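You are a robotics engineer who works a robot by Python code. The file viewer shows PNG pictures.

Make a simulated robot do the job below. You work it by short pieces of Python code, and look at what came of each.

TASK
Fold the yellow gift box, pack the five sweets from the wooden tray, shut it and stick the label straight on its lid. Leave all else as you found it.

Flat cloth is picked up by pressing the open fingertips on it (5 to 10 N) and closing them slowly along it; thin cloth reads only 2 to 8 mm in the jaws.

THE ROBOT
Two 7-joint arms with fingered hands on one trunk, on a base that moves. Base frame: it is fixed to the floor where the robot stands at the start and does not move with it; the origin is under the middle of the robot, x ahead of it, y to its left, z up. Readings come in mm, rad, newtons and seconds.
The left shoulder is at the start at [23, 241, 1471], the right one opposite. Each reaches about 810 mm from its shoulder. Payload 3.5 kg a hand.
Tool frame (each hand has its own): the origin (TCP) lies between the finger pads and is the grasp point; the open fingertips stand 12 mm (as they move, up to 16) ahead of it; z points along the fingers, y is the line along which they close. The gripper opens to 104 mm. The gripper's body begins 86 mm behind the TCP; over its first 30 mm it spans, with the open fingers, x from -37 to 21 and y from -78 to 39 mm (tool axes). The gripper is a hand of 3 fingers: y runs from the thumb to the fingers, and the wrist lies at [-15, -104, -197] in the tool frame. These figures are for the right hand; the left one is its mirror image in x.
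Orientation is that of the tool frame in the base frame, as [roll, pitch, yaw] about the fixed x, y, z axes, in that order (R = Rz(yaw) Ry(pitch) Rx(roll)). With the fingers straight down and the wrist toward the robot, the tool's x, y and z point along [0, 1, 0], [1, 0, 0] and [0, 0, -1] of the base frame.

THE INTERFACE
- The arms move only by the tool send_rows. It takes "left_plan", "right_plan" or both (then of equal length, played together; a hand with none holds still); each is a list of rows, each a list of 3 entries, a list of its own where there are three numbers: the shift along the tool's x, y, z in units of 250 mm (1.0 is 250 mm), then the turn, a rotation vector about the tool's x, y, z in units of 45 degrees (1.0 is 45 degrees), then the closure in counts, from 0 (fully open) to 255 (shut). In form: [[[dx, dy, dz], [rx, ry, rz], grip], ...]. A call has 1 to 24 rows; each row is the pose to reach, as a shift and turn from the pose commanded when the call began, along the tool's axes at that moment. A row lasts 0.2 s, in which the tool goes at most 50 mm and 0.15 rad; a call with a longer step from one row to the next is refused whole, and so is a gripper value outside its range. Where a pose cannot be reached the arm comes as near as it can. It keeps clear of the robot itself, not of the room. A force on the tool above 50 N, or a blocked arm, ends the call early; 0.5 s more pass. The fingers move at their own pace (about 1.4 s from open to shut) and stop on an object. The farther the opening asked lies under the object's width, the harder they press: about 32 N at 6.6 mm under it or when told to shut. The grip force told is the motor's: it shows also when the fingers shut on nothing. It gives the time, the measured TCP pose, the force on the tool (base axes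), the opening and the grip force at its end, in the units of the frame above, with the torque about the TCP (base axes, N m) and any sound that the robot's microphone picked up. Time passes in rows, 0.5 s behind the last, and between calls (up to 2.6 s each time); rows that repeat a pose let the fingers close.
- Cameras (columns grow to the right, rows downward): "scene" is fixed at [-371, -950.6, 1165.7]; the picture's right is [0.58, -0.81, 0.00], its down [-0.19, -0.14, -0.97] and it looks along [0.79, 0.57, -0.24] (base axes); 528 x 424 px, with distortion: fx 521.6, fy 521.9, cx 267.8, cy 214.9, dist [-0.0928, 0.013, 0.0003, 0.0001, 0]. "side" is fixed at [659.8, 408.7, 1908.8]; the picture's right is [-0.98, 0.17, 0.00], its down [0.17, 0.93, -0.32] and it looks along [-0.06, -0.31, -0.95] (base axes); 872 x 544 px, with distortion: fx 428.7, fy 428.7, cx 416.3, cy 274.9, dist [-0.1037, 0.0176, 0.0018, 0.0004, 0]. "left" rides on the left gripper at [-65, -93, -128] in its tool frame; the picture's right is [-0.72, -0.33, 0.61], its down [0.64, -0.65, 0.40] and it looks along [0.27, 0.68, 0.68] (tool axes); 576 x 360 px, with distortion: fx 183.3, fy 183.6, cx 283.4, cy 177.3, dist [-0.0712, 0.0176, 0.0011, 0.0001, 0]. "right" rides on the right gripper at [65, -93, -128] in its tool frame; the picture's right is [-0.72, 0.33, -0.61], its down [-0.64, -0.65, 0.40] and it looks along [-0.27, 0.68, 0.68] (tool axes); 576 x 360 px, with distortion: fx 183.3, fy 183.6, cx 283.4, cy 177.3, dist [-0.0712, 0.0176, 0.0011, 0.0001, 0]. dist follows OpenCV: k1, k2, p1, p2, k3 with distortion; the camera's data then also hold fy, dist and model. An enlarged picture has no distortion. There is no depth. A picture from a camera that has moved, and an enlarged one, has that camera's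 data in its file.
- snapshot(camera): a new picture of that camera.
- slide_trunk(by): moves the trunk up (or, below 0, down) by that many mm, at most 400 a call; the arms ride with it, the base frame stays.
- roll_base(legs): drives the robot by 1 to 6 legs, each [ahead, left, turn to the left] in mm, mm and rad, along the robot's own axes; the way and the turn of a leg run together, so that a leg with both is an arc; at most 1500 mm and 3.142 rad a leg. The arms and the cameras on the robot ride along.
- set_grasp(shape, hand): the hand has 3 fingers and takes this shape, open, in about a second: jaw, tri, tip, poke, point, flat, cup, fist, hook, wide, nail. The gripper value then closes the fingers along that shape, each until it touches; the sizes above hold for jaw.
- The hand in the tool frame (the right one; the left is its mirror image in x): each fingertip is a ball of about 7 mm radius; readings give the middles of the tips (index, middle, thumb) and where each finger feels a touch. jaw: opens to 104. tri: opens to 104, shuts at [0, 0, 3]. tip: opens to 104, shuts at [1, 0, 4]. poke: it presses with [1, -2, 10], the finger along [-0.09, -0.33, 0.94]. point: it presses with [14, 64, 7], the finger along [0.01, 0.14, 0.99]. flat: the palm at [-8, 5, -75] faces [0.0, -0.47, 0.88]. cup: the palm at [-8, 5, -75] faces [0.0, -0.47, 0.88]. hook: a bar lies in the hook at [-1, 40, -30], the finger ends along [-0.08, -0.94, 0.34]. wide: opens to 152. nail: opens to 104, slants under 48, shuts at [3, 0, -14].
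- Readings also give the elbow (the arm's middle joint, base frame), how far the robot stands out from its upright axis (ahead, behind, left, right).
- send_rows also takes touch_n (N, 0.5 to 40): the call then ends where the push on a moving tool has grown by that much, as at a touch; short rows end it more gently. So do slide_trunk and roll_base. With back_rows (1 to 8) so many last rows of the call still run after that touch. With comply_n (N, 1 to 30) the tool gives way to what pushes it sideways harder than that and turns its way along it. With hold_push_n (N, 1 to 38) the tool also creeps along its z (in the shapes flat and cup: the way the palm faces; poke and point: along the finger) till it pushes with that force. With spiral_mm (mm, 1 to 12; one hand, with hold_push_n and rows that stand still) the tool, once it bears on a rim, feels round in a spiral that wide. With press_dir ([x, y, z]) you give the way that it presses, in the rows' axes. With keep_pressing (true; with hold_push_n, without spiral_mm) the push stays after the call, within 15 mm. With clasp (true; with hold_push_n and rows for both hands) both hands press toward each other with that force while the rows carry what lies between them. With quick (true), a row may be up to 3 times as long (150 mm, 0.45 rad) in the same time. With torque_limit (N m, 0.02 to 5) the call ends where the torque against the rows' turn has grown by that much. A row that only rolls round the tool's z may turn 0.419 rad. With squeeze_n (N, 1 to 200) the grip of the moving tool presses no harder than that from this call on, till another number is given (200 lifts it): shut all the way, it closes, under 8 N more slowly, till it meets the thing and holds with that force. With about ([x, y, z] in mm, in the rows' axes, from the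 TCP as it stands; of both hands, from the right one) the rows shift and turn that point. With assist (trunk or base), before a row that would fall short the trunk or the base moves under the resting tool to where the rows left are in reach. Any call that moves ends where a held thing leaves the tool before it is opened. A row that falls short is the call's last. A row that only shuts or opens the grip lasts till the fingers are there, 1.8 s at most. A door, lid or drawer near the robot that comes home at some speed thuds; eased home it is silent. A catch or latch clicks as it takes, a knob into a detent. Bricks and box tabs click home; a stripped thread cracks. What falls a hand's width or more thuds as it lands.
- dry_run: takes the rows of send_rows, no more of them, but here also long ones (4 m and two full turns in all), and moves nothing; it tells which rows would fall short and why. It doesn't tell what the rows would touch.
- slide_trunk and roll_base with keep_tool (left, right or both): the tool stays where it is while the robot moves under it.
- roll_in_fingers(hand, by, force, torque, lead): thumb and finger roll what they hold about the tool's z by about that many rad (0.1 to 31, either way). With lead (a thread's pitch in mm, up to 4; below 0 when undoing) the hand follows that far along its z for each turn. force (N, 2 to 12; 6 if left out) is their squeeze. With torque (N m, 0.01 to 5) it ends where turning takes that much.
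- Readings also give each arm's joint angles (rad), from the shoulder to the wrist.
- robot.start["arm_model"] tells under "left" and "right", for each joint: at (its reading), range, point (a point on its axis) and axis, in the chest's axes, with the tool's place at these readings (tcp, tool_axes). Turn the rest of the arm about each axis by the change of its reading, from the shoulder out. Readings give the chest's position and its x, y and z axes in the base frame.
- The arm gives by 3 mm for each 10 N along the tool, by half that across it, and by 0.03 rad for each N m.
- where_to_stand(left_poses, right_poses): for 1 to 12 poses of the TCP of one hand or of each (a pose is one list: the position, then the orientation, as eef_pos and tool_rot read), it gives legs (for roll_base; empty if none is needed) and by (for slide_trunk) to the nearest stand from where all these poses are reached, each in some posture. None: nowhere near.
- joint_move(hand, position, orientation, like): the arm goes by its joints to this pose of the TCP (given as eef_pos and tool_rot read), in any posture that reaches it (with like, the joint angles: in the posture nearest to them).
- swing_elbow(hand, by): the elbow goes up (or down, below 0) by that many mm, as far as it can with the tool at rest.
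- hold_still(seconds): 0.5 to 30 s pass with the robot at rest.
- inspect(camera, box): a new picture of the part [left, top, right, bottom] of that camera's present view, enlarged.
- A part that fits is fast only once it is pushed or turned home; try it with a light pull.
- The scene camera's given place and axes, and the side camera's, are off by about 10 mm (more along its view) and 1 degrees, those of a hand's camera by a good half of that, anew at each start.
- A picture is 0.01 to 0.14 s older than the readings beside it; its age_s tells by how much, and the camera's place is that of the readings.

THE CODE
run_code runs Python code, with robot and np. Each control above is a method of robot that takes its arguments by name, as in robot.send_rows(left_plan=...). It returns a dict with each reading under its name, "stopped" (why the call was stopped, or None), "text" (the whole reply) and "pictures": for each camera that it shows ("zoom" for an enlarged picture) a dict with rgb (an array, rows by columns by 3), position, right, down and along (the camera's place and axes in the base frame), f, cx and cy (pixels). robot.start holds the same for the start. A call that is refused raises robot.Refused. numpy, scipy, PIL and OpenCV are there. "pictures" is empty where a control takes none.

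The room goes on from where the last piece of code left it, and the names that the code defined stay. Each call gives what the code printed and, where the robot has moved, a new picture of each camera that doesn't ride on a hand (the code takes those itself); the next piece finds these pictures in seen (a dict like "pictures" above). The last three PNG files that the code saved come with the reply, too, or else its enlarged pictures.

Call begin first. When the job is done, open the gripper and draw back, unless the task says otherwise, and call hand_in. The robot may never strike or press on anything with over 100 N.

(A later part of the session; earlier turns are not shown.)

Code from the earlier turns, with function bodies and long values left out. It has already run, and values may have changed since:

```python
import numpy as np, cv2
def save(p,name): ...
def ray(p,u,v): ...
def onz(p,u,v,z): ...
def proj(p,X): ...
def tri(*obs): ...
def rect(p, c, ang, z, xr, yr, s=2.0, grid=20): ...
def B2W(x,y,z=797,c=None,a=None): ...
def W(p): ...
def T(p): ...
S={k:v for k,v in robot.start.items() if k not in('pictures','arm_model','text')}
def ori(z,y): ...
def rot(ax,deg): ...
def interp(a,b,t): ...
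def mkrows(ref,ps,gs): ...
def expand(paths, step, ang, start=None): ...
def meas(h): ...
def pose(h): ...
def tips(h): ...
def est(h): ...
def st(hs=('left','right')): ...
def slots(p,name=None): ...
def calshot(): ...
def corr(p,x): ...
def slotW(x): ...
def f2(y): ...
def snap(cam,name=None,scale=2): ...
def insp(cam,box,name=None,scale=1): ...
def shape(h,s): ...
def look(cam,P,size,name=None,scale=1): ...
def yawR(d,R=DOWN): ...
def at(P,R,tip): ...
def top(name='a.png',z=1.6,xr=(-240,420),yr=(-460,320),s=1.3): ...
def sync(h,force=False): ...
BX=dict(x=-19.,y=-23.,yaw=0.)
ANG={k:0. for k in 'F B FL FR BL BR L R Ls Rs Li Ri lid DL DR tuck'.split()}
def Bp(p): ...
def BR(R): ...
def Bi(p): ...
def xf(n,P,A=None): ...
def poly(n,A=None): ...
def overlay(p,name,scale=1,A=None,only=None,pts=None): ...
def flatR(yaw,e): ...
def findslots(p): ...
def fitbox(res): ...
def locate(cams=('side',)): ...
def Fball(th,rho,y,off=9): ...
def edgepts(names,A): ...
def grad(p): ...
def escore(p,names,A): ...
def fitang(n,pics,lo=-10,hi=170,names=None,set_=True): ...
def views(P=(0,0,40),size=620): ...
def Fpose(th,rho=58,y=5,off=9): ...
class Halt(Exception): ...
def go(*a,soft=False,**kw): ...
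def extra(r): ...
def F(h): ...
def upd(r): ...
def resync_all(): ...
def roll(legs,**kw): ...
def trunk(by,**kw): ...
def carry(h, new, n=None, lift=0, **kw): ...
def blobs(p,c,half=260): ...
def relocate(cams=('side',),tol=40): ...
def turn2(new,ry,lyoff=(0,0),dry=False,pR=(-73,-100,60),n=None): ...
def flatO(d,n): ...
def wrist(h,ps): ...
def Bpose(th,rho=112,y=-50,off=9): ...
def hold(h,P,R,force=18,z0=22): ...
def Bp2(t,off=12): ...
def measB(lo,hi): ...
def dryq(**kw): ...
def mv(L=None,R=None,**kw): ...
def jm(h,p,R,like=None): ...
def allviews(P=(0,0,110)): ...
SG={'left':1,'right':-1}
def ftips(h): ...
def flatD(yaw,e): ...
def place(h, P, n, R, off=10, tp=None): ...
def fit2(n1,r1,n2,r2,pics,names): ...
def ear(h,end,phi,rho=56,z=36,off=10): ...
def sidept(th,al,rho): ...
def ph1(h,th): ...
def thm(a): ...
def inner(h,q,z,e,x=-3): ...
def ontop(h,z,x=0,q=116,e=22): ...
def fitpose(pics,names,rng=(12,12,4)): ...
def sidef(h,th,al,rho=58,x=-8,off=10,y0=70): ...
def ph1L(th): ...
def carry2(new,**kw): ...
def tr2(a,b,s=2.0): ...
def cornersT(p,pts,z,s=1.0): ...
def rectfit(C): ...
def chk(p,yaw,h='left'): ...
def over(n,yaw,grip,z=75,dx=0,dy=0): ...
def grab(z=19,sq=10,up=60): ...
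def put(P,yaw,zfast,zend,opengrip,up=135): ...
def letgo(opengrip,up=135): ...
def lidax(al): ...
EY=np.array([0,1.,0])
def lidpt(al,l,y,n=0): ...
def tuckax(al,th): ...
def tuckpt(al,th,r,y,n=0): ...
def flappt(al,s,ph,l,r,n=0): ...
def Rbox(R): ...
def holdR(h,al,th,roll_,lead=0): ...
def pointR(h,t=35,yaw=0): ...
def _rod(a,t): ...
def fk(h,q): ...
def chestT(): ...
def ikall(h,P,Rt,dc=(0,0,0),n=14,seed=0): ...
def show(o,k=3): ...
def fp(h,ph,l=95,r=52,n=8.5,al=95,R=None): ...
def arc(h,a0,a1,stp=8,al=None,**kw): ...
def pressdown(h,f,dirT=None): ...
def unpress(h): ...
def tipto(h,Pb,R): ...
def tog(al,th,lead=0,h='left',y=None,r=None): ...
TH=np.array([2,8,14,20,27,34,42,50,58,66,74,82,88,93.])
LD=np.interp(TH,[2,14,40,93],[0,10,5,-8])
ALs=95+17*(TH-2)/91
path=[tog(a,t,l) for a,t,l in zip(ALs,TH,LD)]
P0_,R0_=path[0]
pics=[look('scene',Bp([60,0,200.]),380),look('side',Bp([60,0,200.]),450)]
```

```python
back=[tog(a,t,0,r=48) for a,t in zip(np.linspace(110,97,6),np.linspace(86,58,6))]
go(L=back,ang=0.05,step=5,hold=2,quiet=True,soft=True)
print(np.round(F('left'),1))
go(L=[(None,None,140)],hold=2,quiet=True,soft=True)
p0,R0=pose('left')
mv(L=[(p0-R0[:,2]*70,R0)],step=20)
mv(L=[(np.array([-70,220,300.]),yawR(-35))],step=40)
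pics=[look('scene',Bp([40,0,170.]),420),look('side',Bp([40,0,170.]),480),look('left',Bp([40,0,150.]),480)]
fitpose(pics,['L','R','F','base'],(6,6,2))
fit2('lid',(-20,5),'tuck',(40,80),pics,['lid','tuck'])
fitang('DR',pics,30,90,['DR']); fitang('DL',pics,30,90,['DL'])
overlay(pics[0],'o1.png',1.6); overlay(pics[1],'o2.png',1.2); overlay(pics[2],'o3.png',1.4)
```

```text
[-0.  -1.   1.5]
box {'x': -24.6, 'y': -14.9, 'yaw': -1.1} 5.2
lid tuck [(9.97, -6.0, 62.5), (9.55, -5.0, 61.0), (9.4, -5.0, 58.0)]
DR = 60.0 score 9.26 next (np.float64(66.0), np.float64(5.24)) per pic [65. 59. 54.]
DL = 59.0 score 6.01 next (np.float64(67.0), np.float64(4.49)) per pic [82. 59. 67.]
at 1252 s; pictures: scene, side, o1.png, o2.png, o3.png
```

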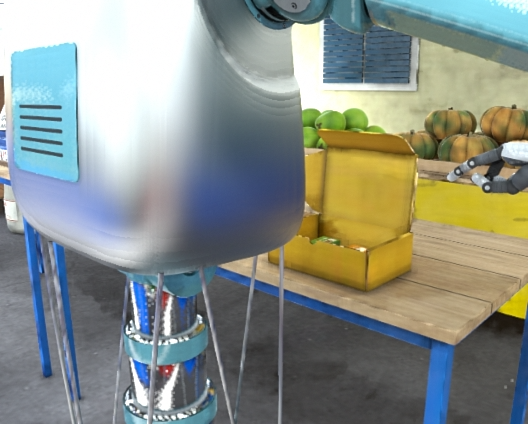

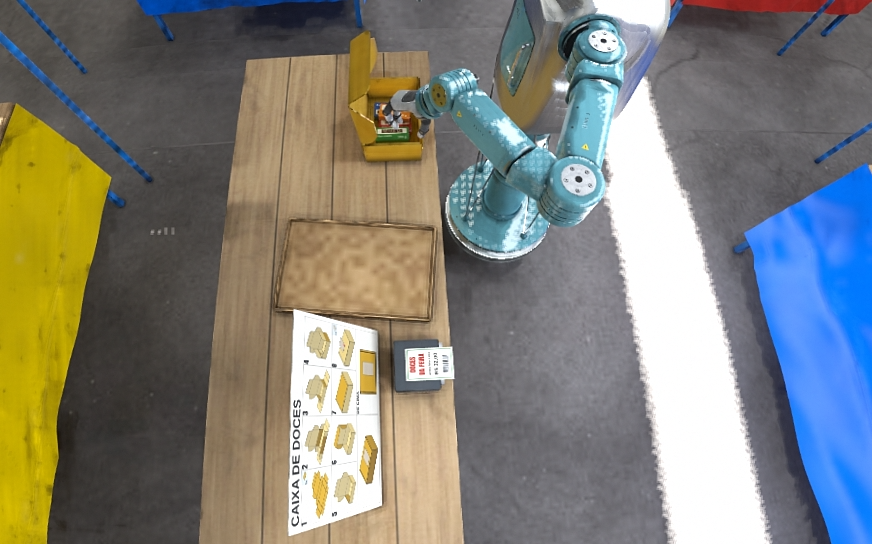

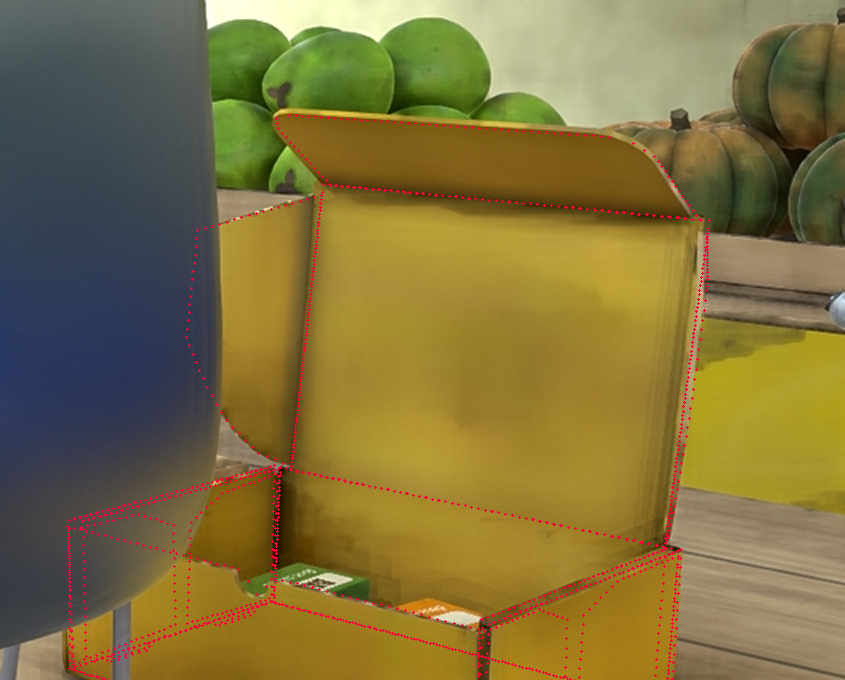

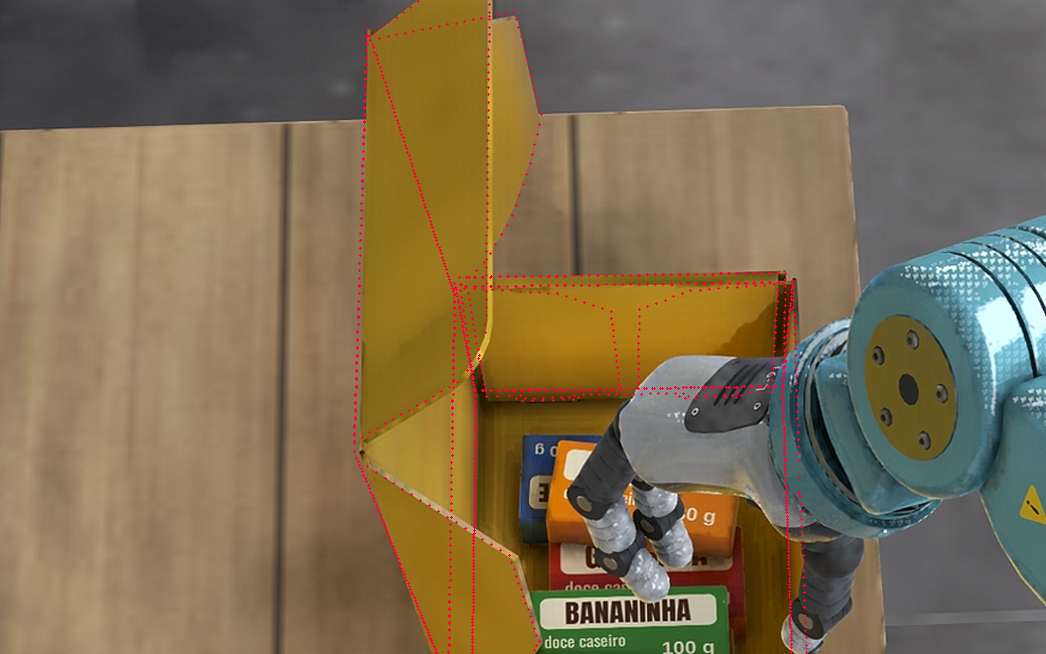

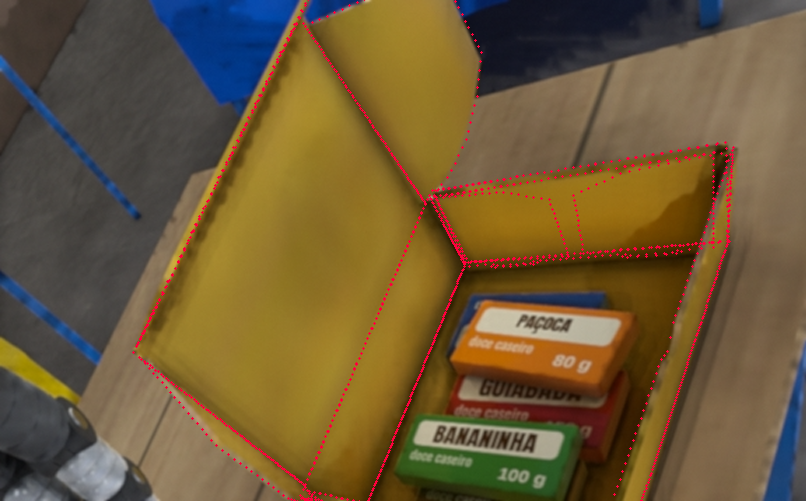

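```python
BX.update(x=-25.5,y=-15.0,yaw=-0.8)
AL=97
RpL=pointR('left',35); RpR=pointR('right',35)
mv(L=[(Bp([-40,330,200.]),RpL)],step=40)
shape('left','point')
roll([[65,0,0]])
print(T(S['chest position']),S['left_joint angles'],S['right_joint angles'])
LL,RR=126,28
def both(al,ph,n=8.5,phR=None,r=None,l=None):
    r=RR if r is None else r; l=LL if l is None else l
    return fp('left',ph,l=l,r=r,n=n,al=al), fp('right',ph if phR is None else phR,l=l,r=r,n=n,al=al)
a,b=both(AL,60,n=45); a2,b2=both(AL,60,n=14)
mv(L=[a,a2],R=[b,b2],step=25,hold=1)
st()
pics=[look('scene',Bp([40,-50,170.]),380),look('side',Bp([40,0,170.]),480)]
overlay(pics[0],'o1.png',1.6); overlay(pics[1],'o2.png',1.2)
seq=[both(al,95) for al in np.arange(97,34,-6.)]
print(dryq(L=[s[0] for s in seq],R=[s[1] for s in seq],step=30))
```

```text
chest [-382.3  -14.4  499.8] [193.9, -397.4, -0.124] None
[-382.3  -14.4  499.8] [1.028, 1.121, -1.361, 1.124, 2.758, -1.463, -1.977] [0.621, 1.241, -0.915, 1.384, 2.646, -1.377, -1.897]
L p [ 73.7 176.1 169.4] z [-0.01 -0.57 -0.82] y [-0.02 -0.82  0.57] F [-0.   0.3  0.6] gap 0.0 gf 0.1 elbz 355.0 
R p [  69.2 -209.   167.4] z [ 0.01  0.57 -0.82] y [0.01 0.82 0.57] F [ 0.9 -0.1  0.7] gap 0.0 gf 0.1 elbz 349.0 
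None
at 1260 s; pictures: scene, side, o1.png, o2.png
```

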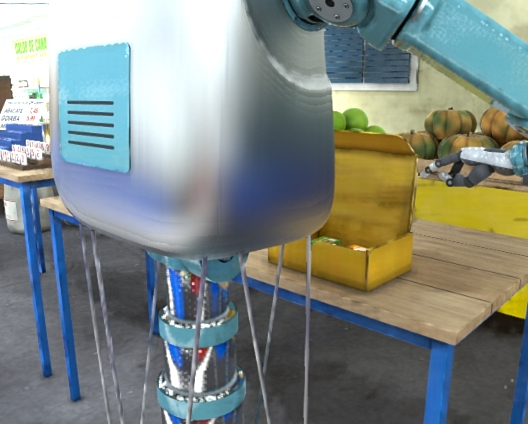

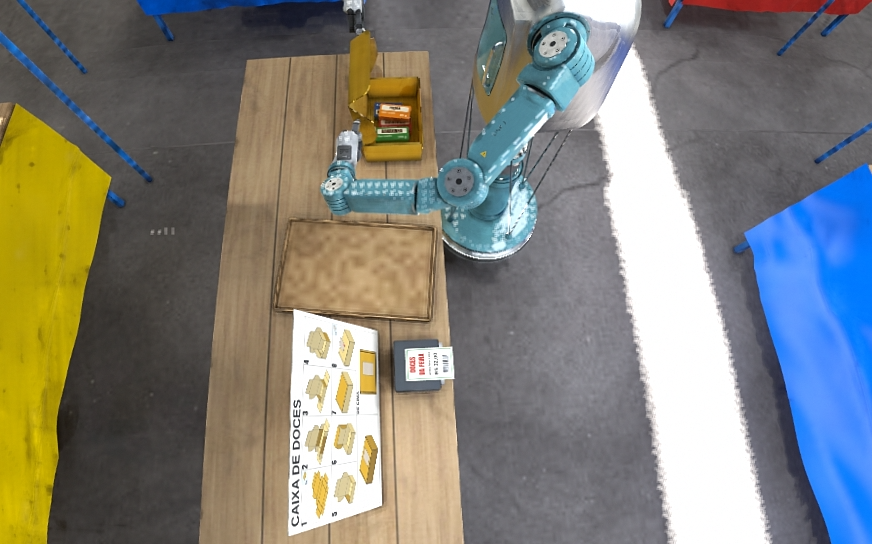

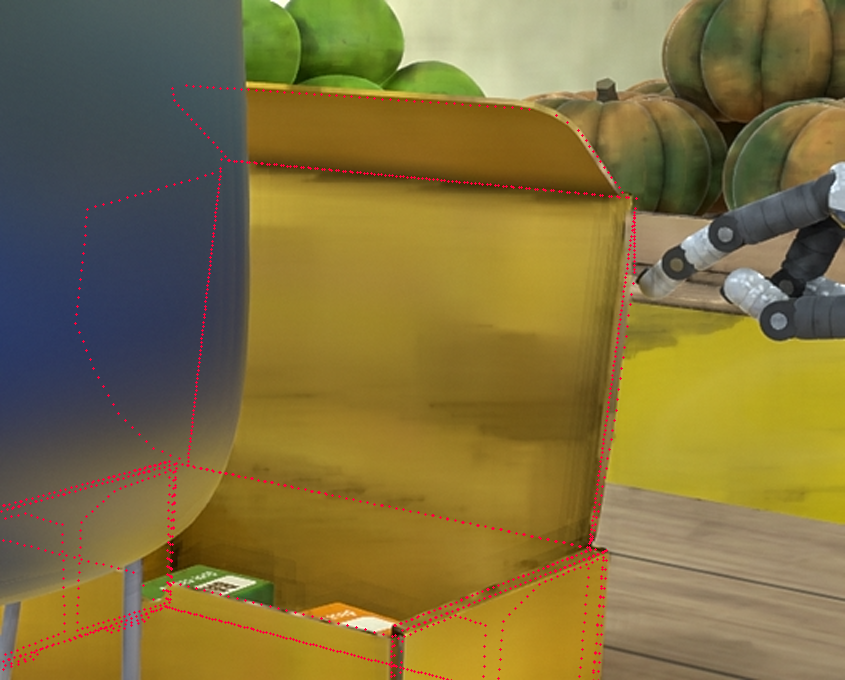

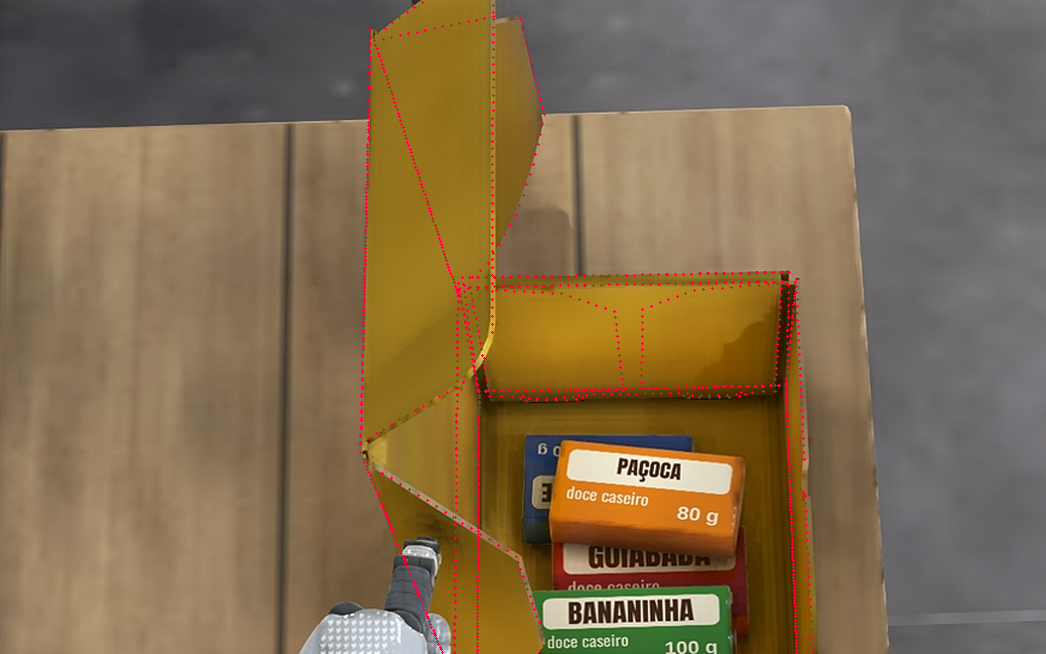

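```python
seq=[both(AL,60,n=9)]+[both(AL,ph) for ph in (66,72,78,84,89,93)]
go(L=[s[0] for s in seq],R=[s[1] for s in seq],hold=3,quiet=True,soft=True)
print(F('left'),F('right'),S['stopped'])
def chkflaps(lo=-20,hi=70):
    pics=[look('scene',Bp([10,-30,150.]),400),look('side',Bp([10,0,150.]),480)]
    fitang('lid',pics,lo,hi,['lid','tuck'])
    fitang('DR',pics,60,115,['DR']); fitang('DL',pics[1:],60,115,['DL'])
    overlay(pics[0],'o1.png',1.6); overlay(pics[1],'o2.png',1.2)
    return pics
pics=chkflaps()
```

```text
[-0.4  4.1  0.2] [ 0.7 -3.7  0. ] None
lid = -3.0 score 5.1 next (np.float64(-18.0), np.float64(2.73)) per pic [-3. -3.]
DR = 89.0 score 7.26 next (np.float64(63.0), np.float64(3.24)) per pic [89. 90.]
DL = 88.0 score 3.55 next (np.float64(94.0), np.float64(1.72)) per pic [88.]
at 1262 s; pictures: scene, side, o1.png, o2.png
```

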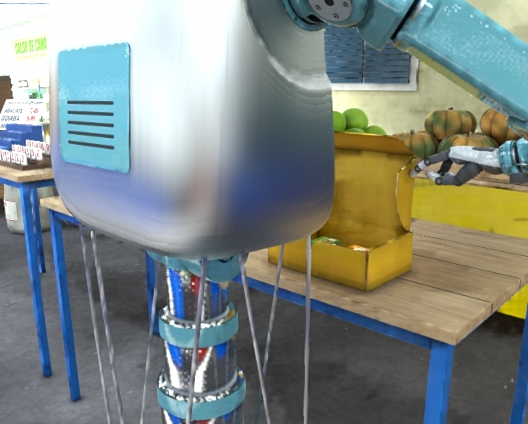

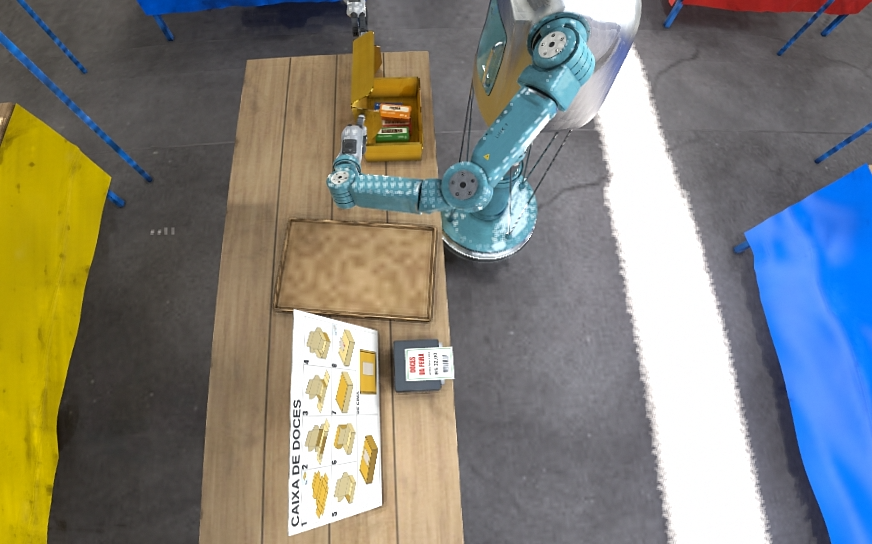

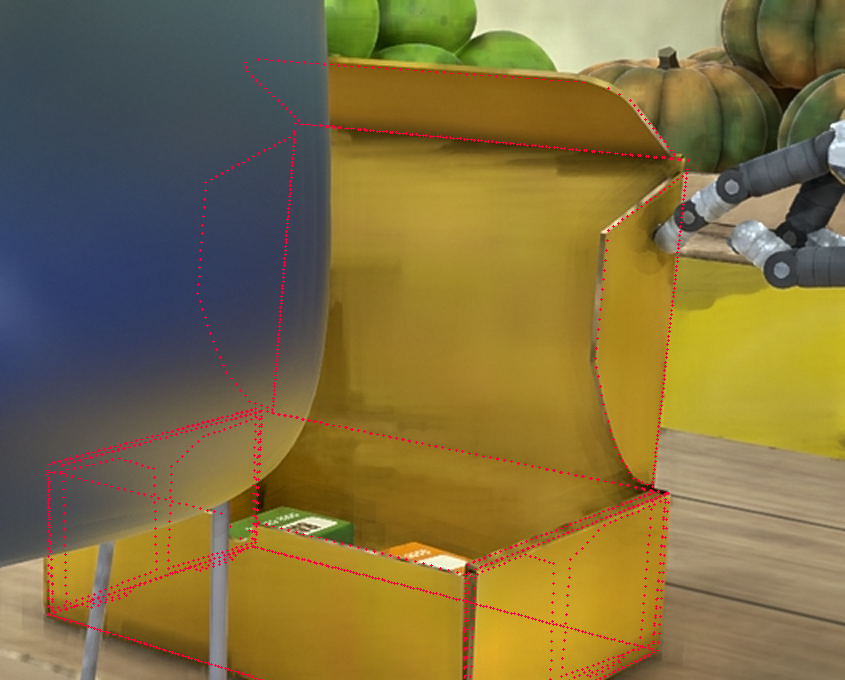

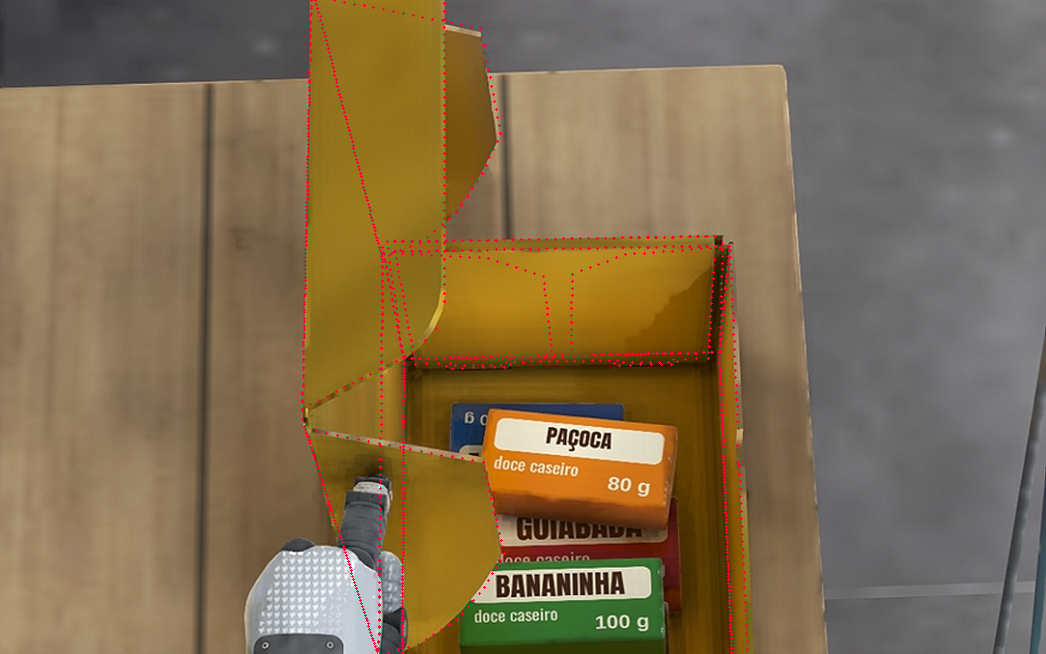

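```python
PH=96
seq=[both(al,PH) for al in (96,93,90,87,84,81,78,75)]
go(L=[s[0] for s in seq],R=[s[1] for s in seq],hold=3,quiet=True,soft=True)
print(F('left'),F('right'),S['stopped'])
pics=chkflaps()
```

```text
[0.5 2.8 0.6] [ 0.4 -3.   1. ] None
lid = 15.0 score 3.8 next (np.float64(-20.0), np.float64(2.22)) per pic [12. 15.]
DR = 98.0 score 3.69 next (np.float64(62.0), np.float64(3.45)) per pic [98. 60.]
DL = 103.0 score 1.82 next (np.float64(88.0), np.float64(1.43)) per pic [103.]
at 1265 s; pictures: scene, side, o1.png, o2.png
```

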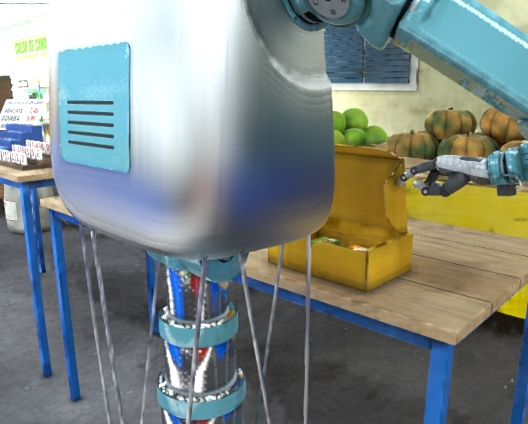

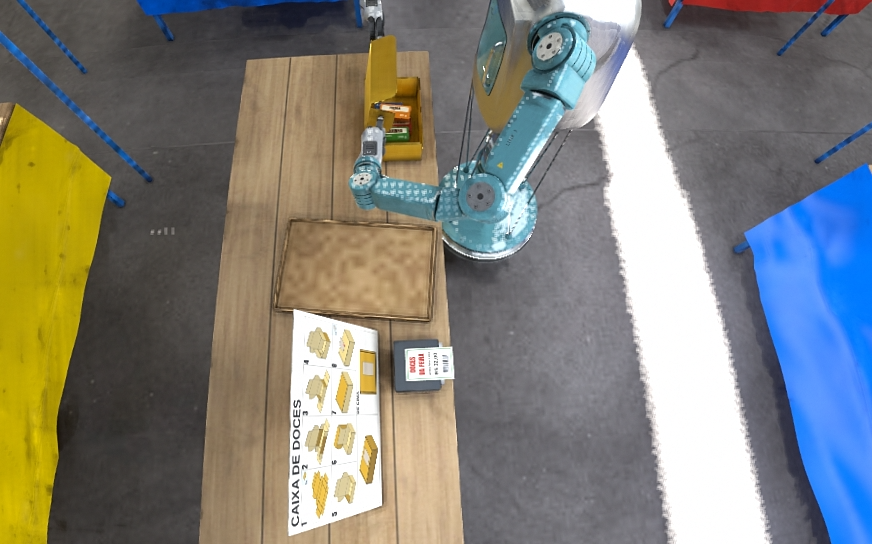

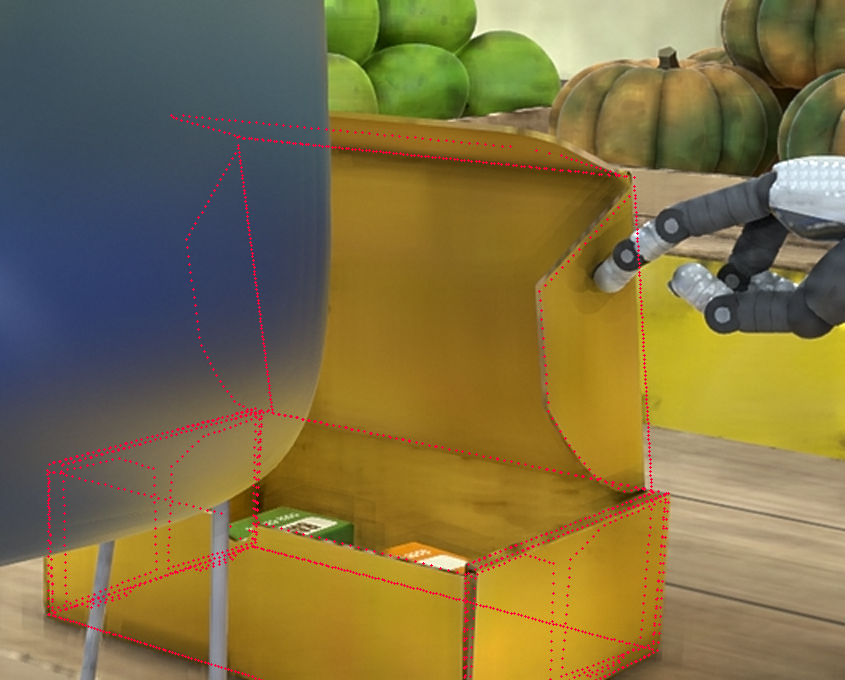

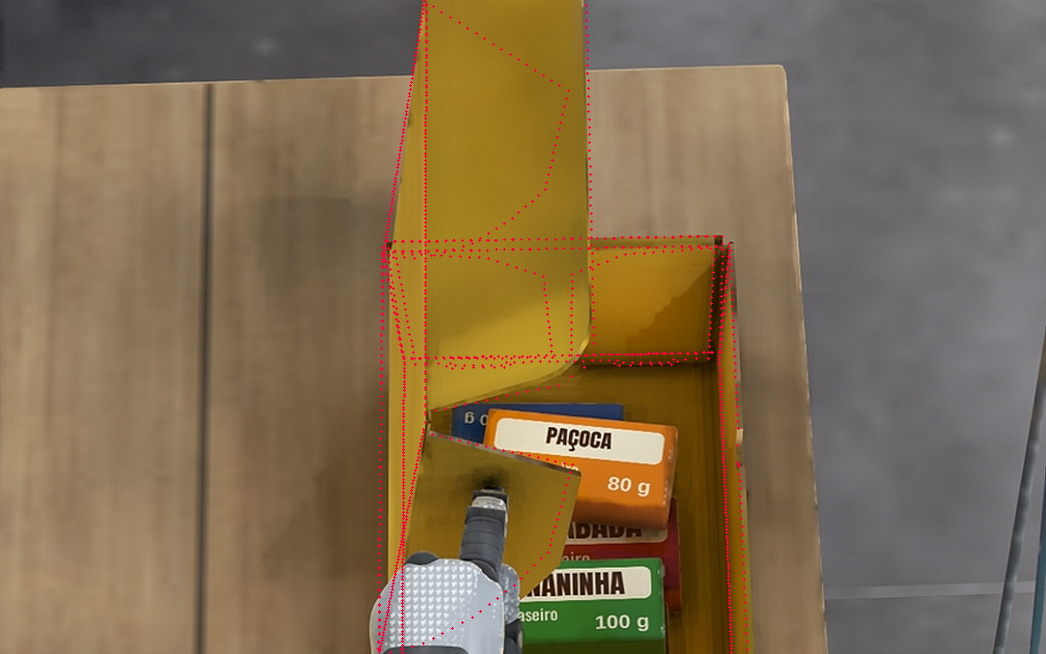

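```python
ANG['DL']=92; ANG['DR']=92
fit2('B',(86,94),'lid',(5,20),pics,['lid','B'])
fitang('tuck',pics,45,75,['tuck'])
fitang('DR',pics[:1],75,115,['DR']); fitang('DL',pics[1:],75,115,['DL'])
print(ANG, np.round(Bi(tips('left')[0]),1), np.round(Bi(tips('right')[0]),1))
overlay(pics[0],'o1.png',1.6); overlay(pics[1],'o2.png',1.2)
```

```text
B lid [(4.25, 91.0, 11.0), (4.17, 90.0, 12.5), (3.96, 91.0, 9.5)]
tuck = 59.0 score 5.99 next (np.float64(69.0), np.float64(3.47)) per pic [68. 56.]
DR = 97.0 score 4.46 next (np.float64(103.0), np.float64(1.7)) per pic [97.]
DL = 96.0 score 2.81 next (np.float64(103.0), np.float64(1.64)) per pic [96.]
{'F': 87.0, 'B': 91.0, 'FL': 91.5, 'FR': 93.0, 'BL': 91.5, 'BR': 93.0, 'L': 90, 'R': 90, 'Ls': 90, 'Rs': 90, 'Li': 90, 'Ri': 90, 'lid': 11.0, 'DL': 96.0, 'DR': 97.0, 'tuck': 59.0} [ 25.2 122.1 192.3] [  26.  -121.7  193.3]
at 1265 s; pictures: o1.png, o2.png
```

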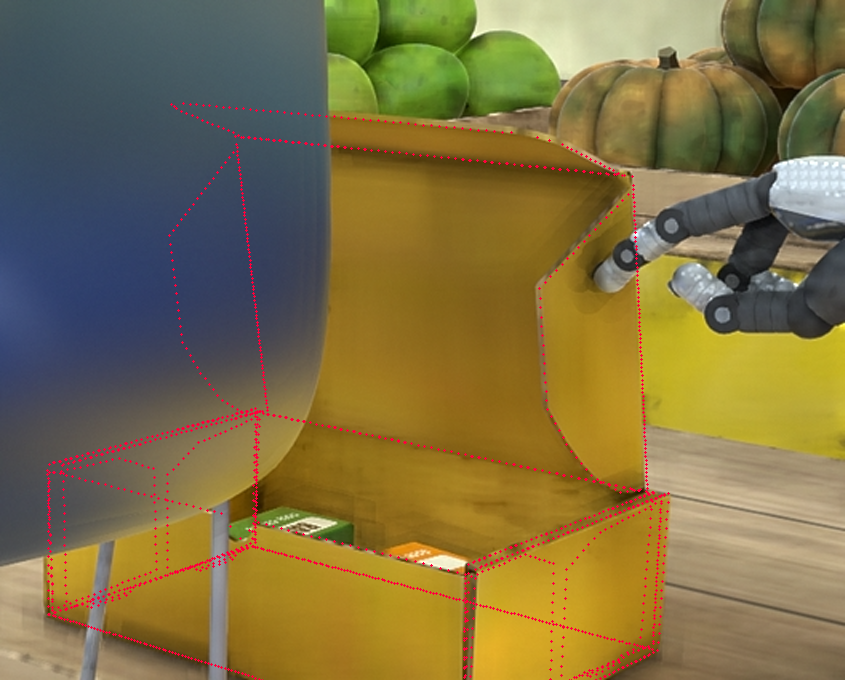

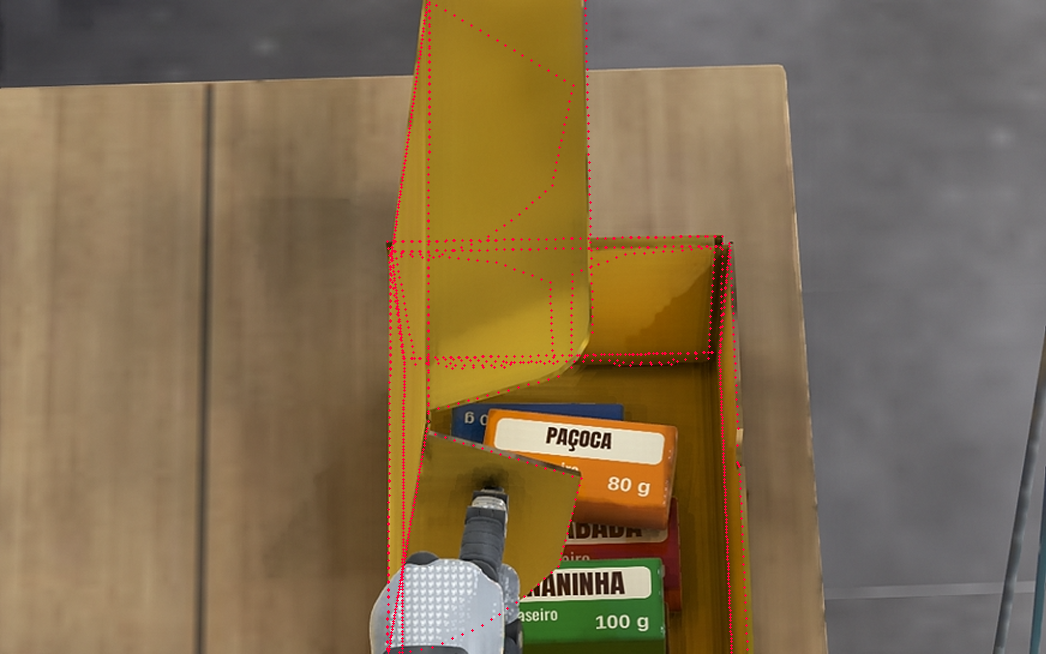

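```python
HX=81.0; LL,RR=123,30; PH=95.5
seq=[both(al,PH) for al in np.arange(76,54,-3.)]
go(L=[s[0] for s in seq],R=[s[1] for s in seq],hold=2,quiet=True,soft=True)
print(F('left'),F('right'),S['stopped'])
def chk2():
    pics=[look('scene',Bp([10,-30,130.]),400),look('side',Bp([10,0,130.]),480)]
    fitang('lid',pics,5,90,['lid','tuck'])
    fitang('DR',pics[:1],75,115,['DR']); fitang('DL',pics[1:],75,115,['DL'])
    overlay(pics[0],'o1.png',1.6); overlay(pics[1],'o2.png',1.2)
    return pics
pics=chk2()
```

```text
[ 0.2  0.2 -0.2] [ 0.  -0.2  0. ] None
lid = 89.0 score 2.51 next (np.float64(14.0), np.float64(1.92)) per pic [14. 84.]
DR = 106.0 score 1.63 next (np.float64(99.0), np.float64(1.6)) per pic [106.]
DL = 114.0 score 0.57 next (np.float64(108.0), np.float64(0.3)) per pic [114.]
at 1268 s; pictures: scene, side, o1.png, o2.png
```

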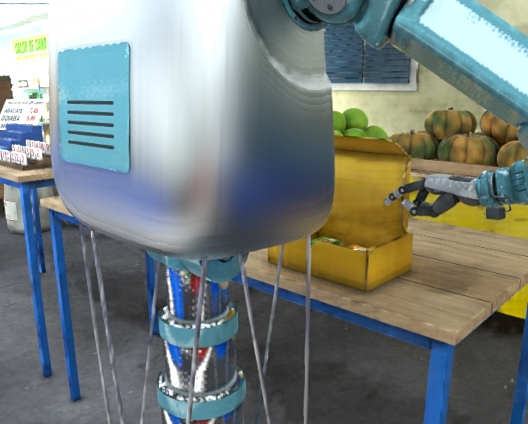

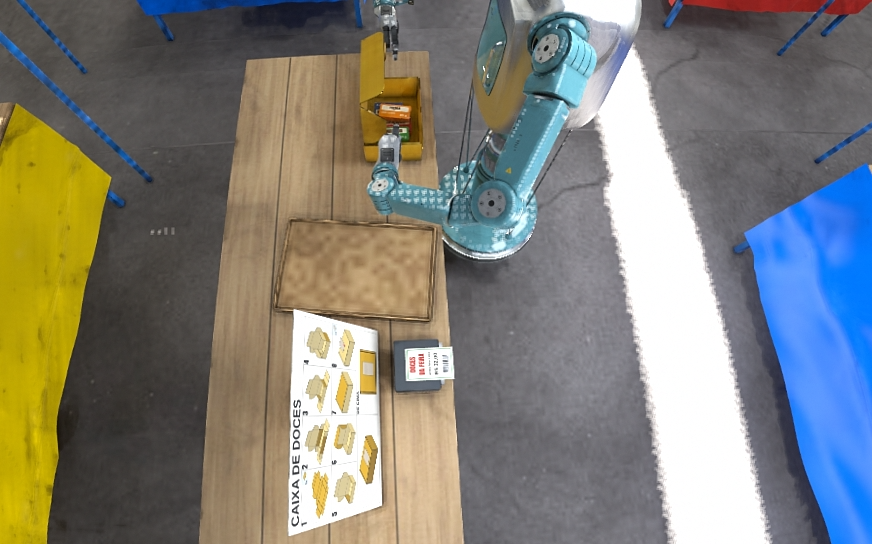

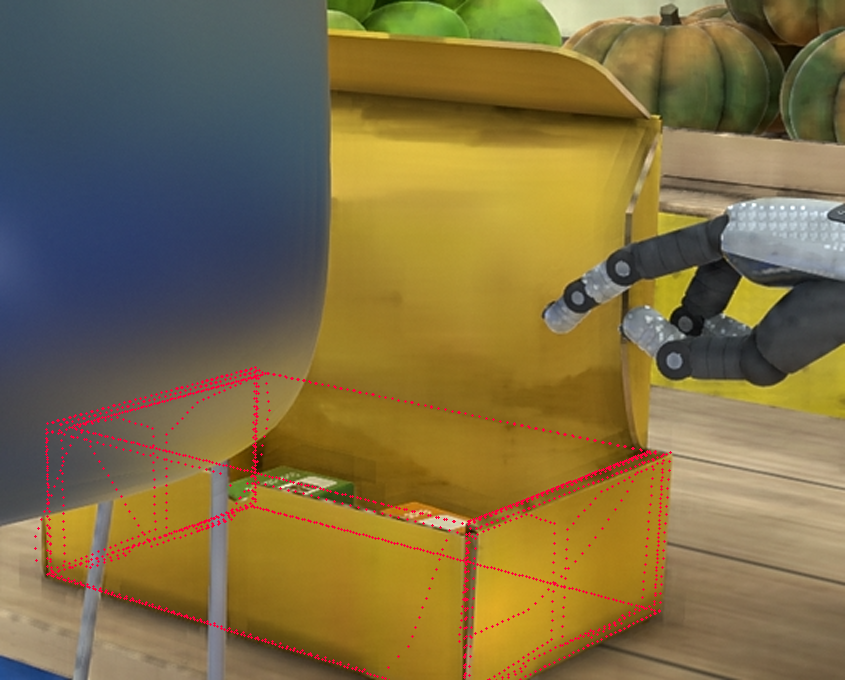

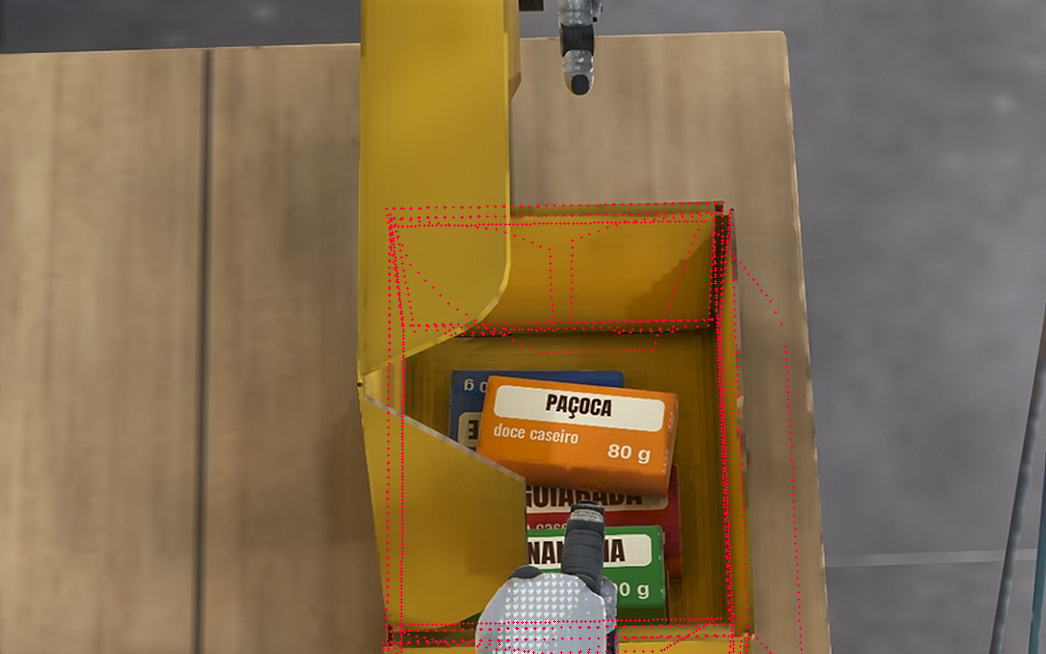

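```python
pl,Rl=pose('left'); pr,Rr=pose('right')
go(L=[(pl+np.array([-10,90,0]),Rl)],R=[(pr+np.array([-10,-90,0]),Rr)],step=30,quiet=True,soft=True)
mv(L=[(Bp([-20,300,200.]),RpL)],R=[(Bp([-20,-300,200.]),RpR)],step=30)
shape('left','jaw'); shape('right','jaw')
ANG.update(B=89,lid=3,DL=72,DR=72,tuck=59)
pics=[look('scene',Bp([30,-20,160.]),420),look('side',Bp([30,0,160.]),480),look('left',Bp([30,0,140.]),450),look('right',Bp([30,0,140.]),450)]
fitpose(pics,['L','R','F','base'],(6,6,2))
fit2('B',(85,93),'lid',(-6,12),pics,['lid','B'])
fitang('tuck',pics,45,75,['tuck'])
fitang('DR',pics,50,100,['DR']); fitang('DL',pics,50,100,['DL'])
overlay(pics[0],'o1.png',1.6); overlay(pics[1],'o2.png',1.2); overlay(pics[3],'o3.png',1.4)
```

```text
box {'x': -27.5, 'y': -16.5, 'yaw': -0.4} 8.24
B lid [(6.72, 88.0, 4.5), (6.57, 87.0, 6.0), (6.42, 89.0, 3.0)]
tuck = 59.0 score 13.28 next (np.float64(70.0), np.float64(3.8)) per pic [59. 60. 58. 59.]
DR = 76.0 score 10.32 next (np.float64(65.0), np.float64(8.26)) per pic [65. 76. 74. 90.]
DL = 69.0 score 6.68 next (np.float64(75.0), np.float64(5.4)) per pic [53. 69. 69. 82.]
at 1276 s; pictures: scene, side, o1.png, o2.png, o3.png
```

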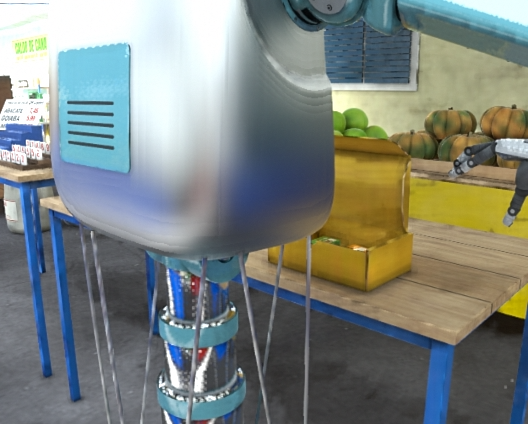

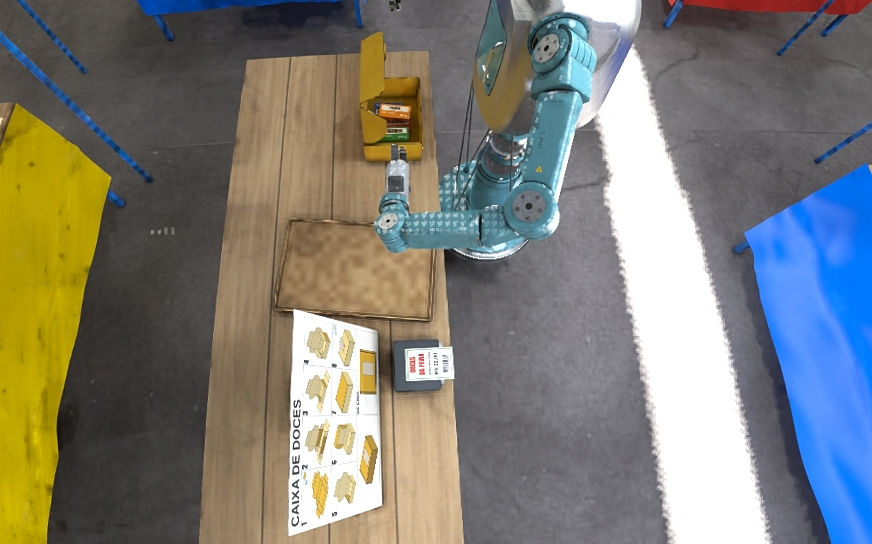

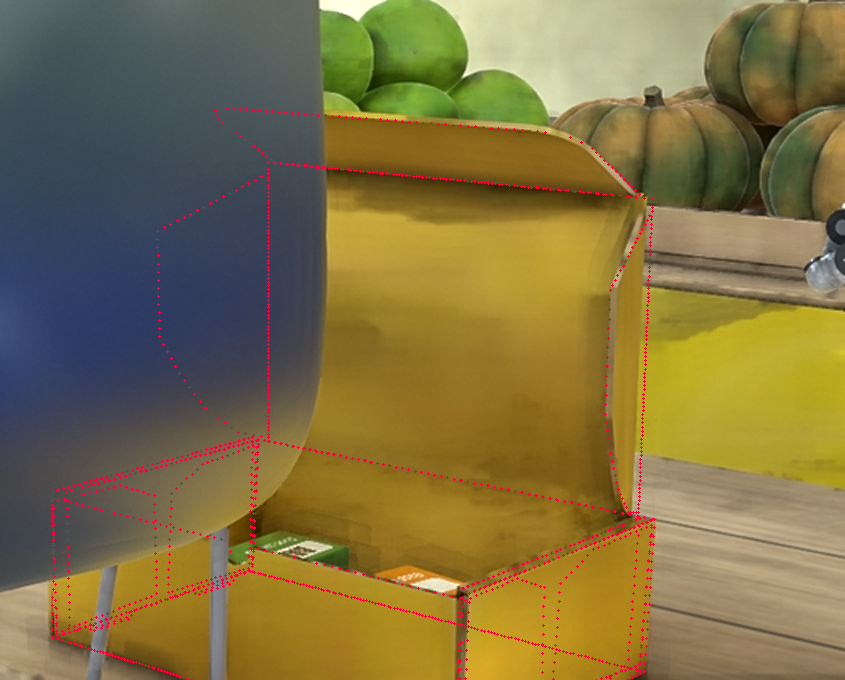

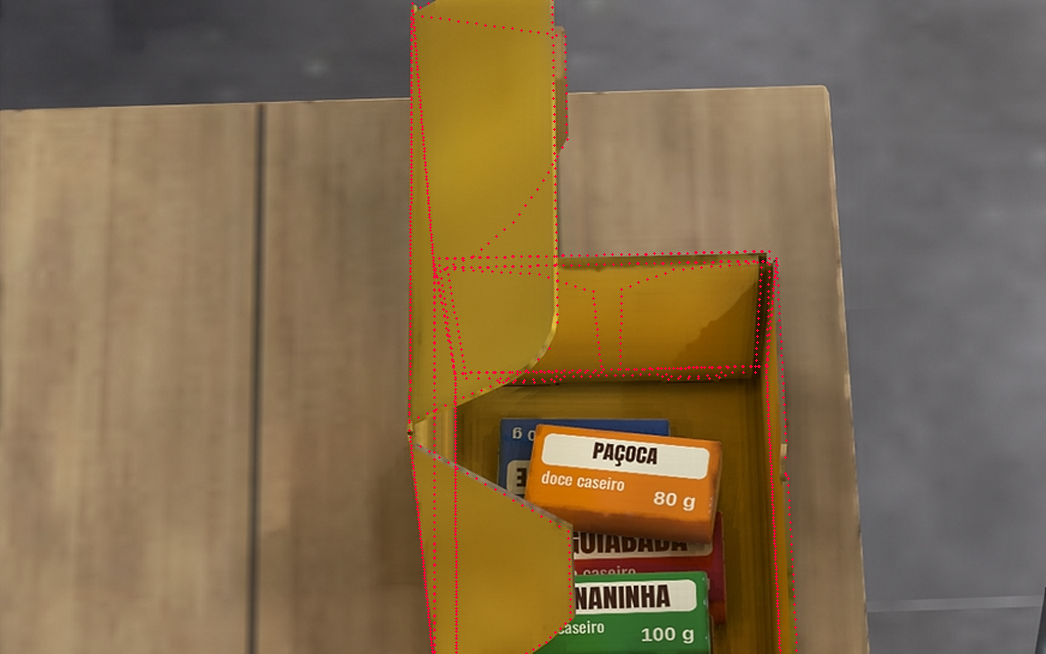

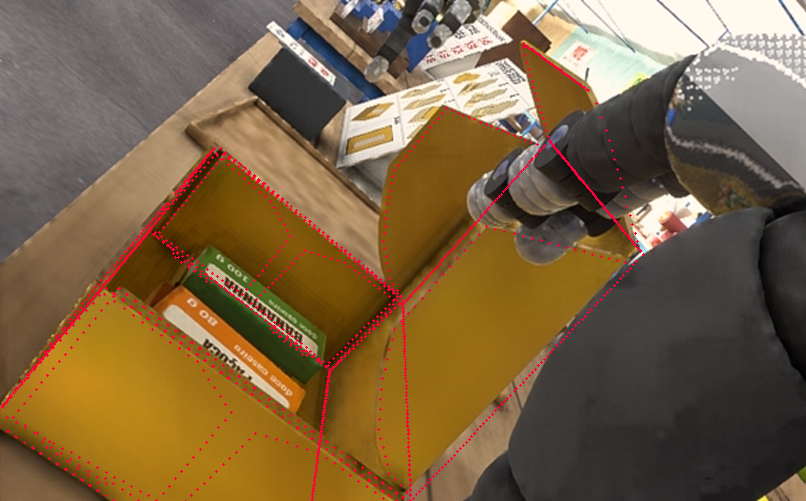

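```python
BX.update(x=-26.5,y=-15.5,yaw=-0.6); ANG.update(DR=75,DL=69)
go(L=[(None,None,120)],R=[(None,None,120)],hold=2,quiet=True,soft=True)
FT={h:np.array(S[h+'_fingertips']) for h in ('left','right')}; print(FT)
def twopt(h,Tb,Fb,xhint):
    ft=FT[h]; t=ft[2]; f=ft[:2].mean(0)
    # tool-side frame
    a=f-t; a/=np.linalg.norm(a); x=np.array([1.,0,0]); x-=a*(x@a); x/=np.linalg.norm(x); Mt=np.c_[x,a,np.cross(x,a)]
    A=Fb-Tb; A/=np.linalg.norm(A); X_=xhint-A*(xhint@A); X_/=np.linalg.norm(X_); Mw=np.c_[X_,A,np.cross(X_,A)]
    R=Mw@Mt.T
    return (Bp(Tb-R@t),BR(R))
def flaphold(h,al,ph=92,dy=0,dn=0,r=52,lt=112,lf=126):
    s=SG[h]; lv,nv=lidax(al); ft=FT[h]; D=np.linalg.norm(ft[:2].mean(0)-ft[2])
    Tb=flappt(al,s,ph,lt,r,8.0); F0=lidpt(al,lf,0,8.5); d=F0-Tb; d[1]=0
    F0[1]=Tb[1]-s*np.sqrt(D*D-d@d)
    off=s*EY*dy+nv*dn
    return twopt(h,Tb+off,F0+off,-s*lv)
HX=84.5
for h in ('left','right'):
    for al in (87.5,60,35):
        p,R=flaphold(h,al); print(h,al,np.round(Bi(p)),np.round(R[:,2],2),np.round(R[:,1],2),'wrist',np.round(Bi(p+R@np.array([SG[h]*15,-104,-197.]))))
    show(ikall(h,*flaphold(h,87.5,dy=70,dn=8)),2)
seq={h:[flaphold(h,87.5,dy=70,dn=8),flaphold(h,87.5)]+[flaphold(h,al) for al in (75,62,50,35)] for h in FT}
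print(dryq(L=seq['left'],R=seq['right'],step=60))
```

```text
{'left': array([[ -5.3,  35.5,   4.4],
       [ 10.8,  33.6,   3.6],
       [  0.3, -35.4,   2.8]]), 'right': array([[  6.2,  34.7,   3.4],
       [-11.2,  35.1,   4.3],
       [ -0.2, -35.1,   3.3]])}
left 87.5 [ 59. 108. 199.] [-0.5 -0.9 -0. ] [ 0.8 -0.5  0.3] wrist [ 62. 328. 159.]
left 60 [  7. 108. 173.] [-0.4 -0.9 -0.2] [ 0.6 -0.4  0.6] wrist [ 28. 328. 140.]
left 35 [-26. 108. 132.] [-0.3 -0.9 -0.4] [ 0.3 -0.4  0.8] wrist [  7. 328. 110.]
  margin 0.60 [ 0.8  0.7 -1.3  0.8  0.   1.4  2.3] elbow [-179.  391.  323.]
  margin 0.46 [ 0.6  0.4 -0.3  0.8  2.3 -1.6 -0.6] elbow [-208.  347.  268.]
right 87.5 [  59. -108.  198.] [-0.5  0.9 -0. ] [0.9 0.4 0.3] wrist [  64. -328.  159.]
right 60 [   7. -108.  173.] [-0.4  0.9 -0.2] [0.6 0.4 0.6] wrist [  29. -328.  141.]
right 35 [ -26. -108.  131.] [-0.3  0.9 -0.4] [0.3 0.4 0.8] wrist [   8. -328.  112.]
  margin 0.61 [ 0.9  0.7 -1.4  0.8  0.1  1.4  2.2] elbow [-180. -427.  331.]
  margin 0.60 [ 0.7  0.6 -1.   0.8 -0.3  1.4  2.4] elbow [-200. -416.  302.]
None
at 1280 s; pictures: scene, side
```

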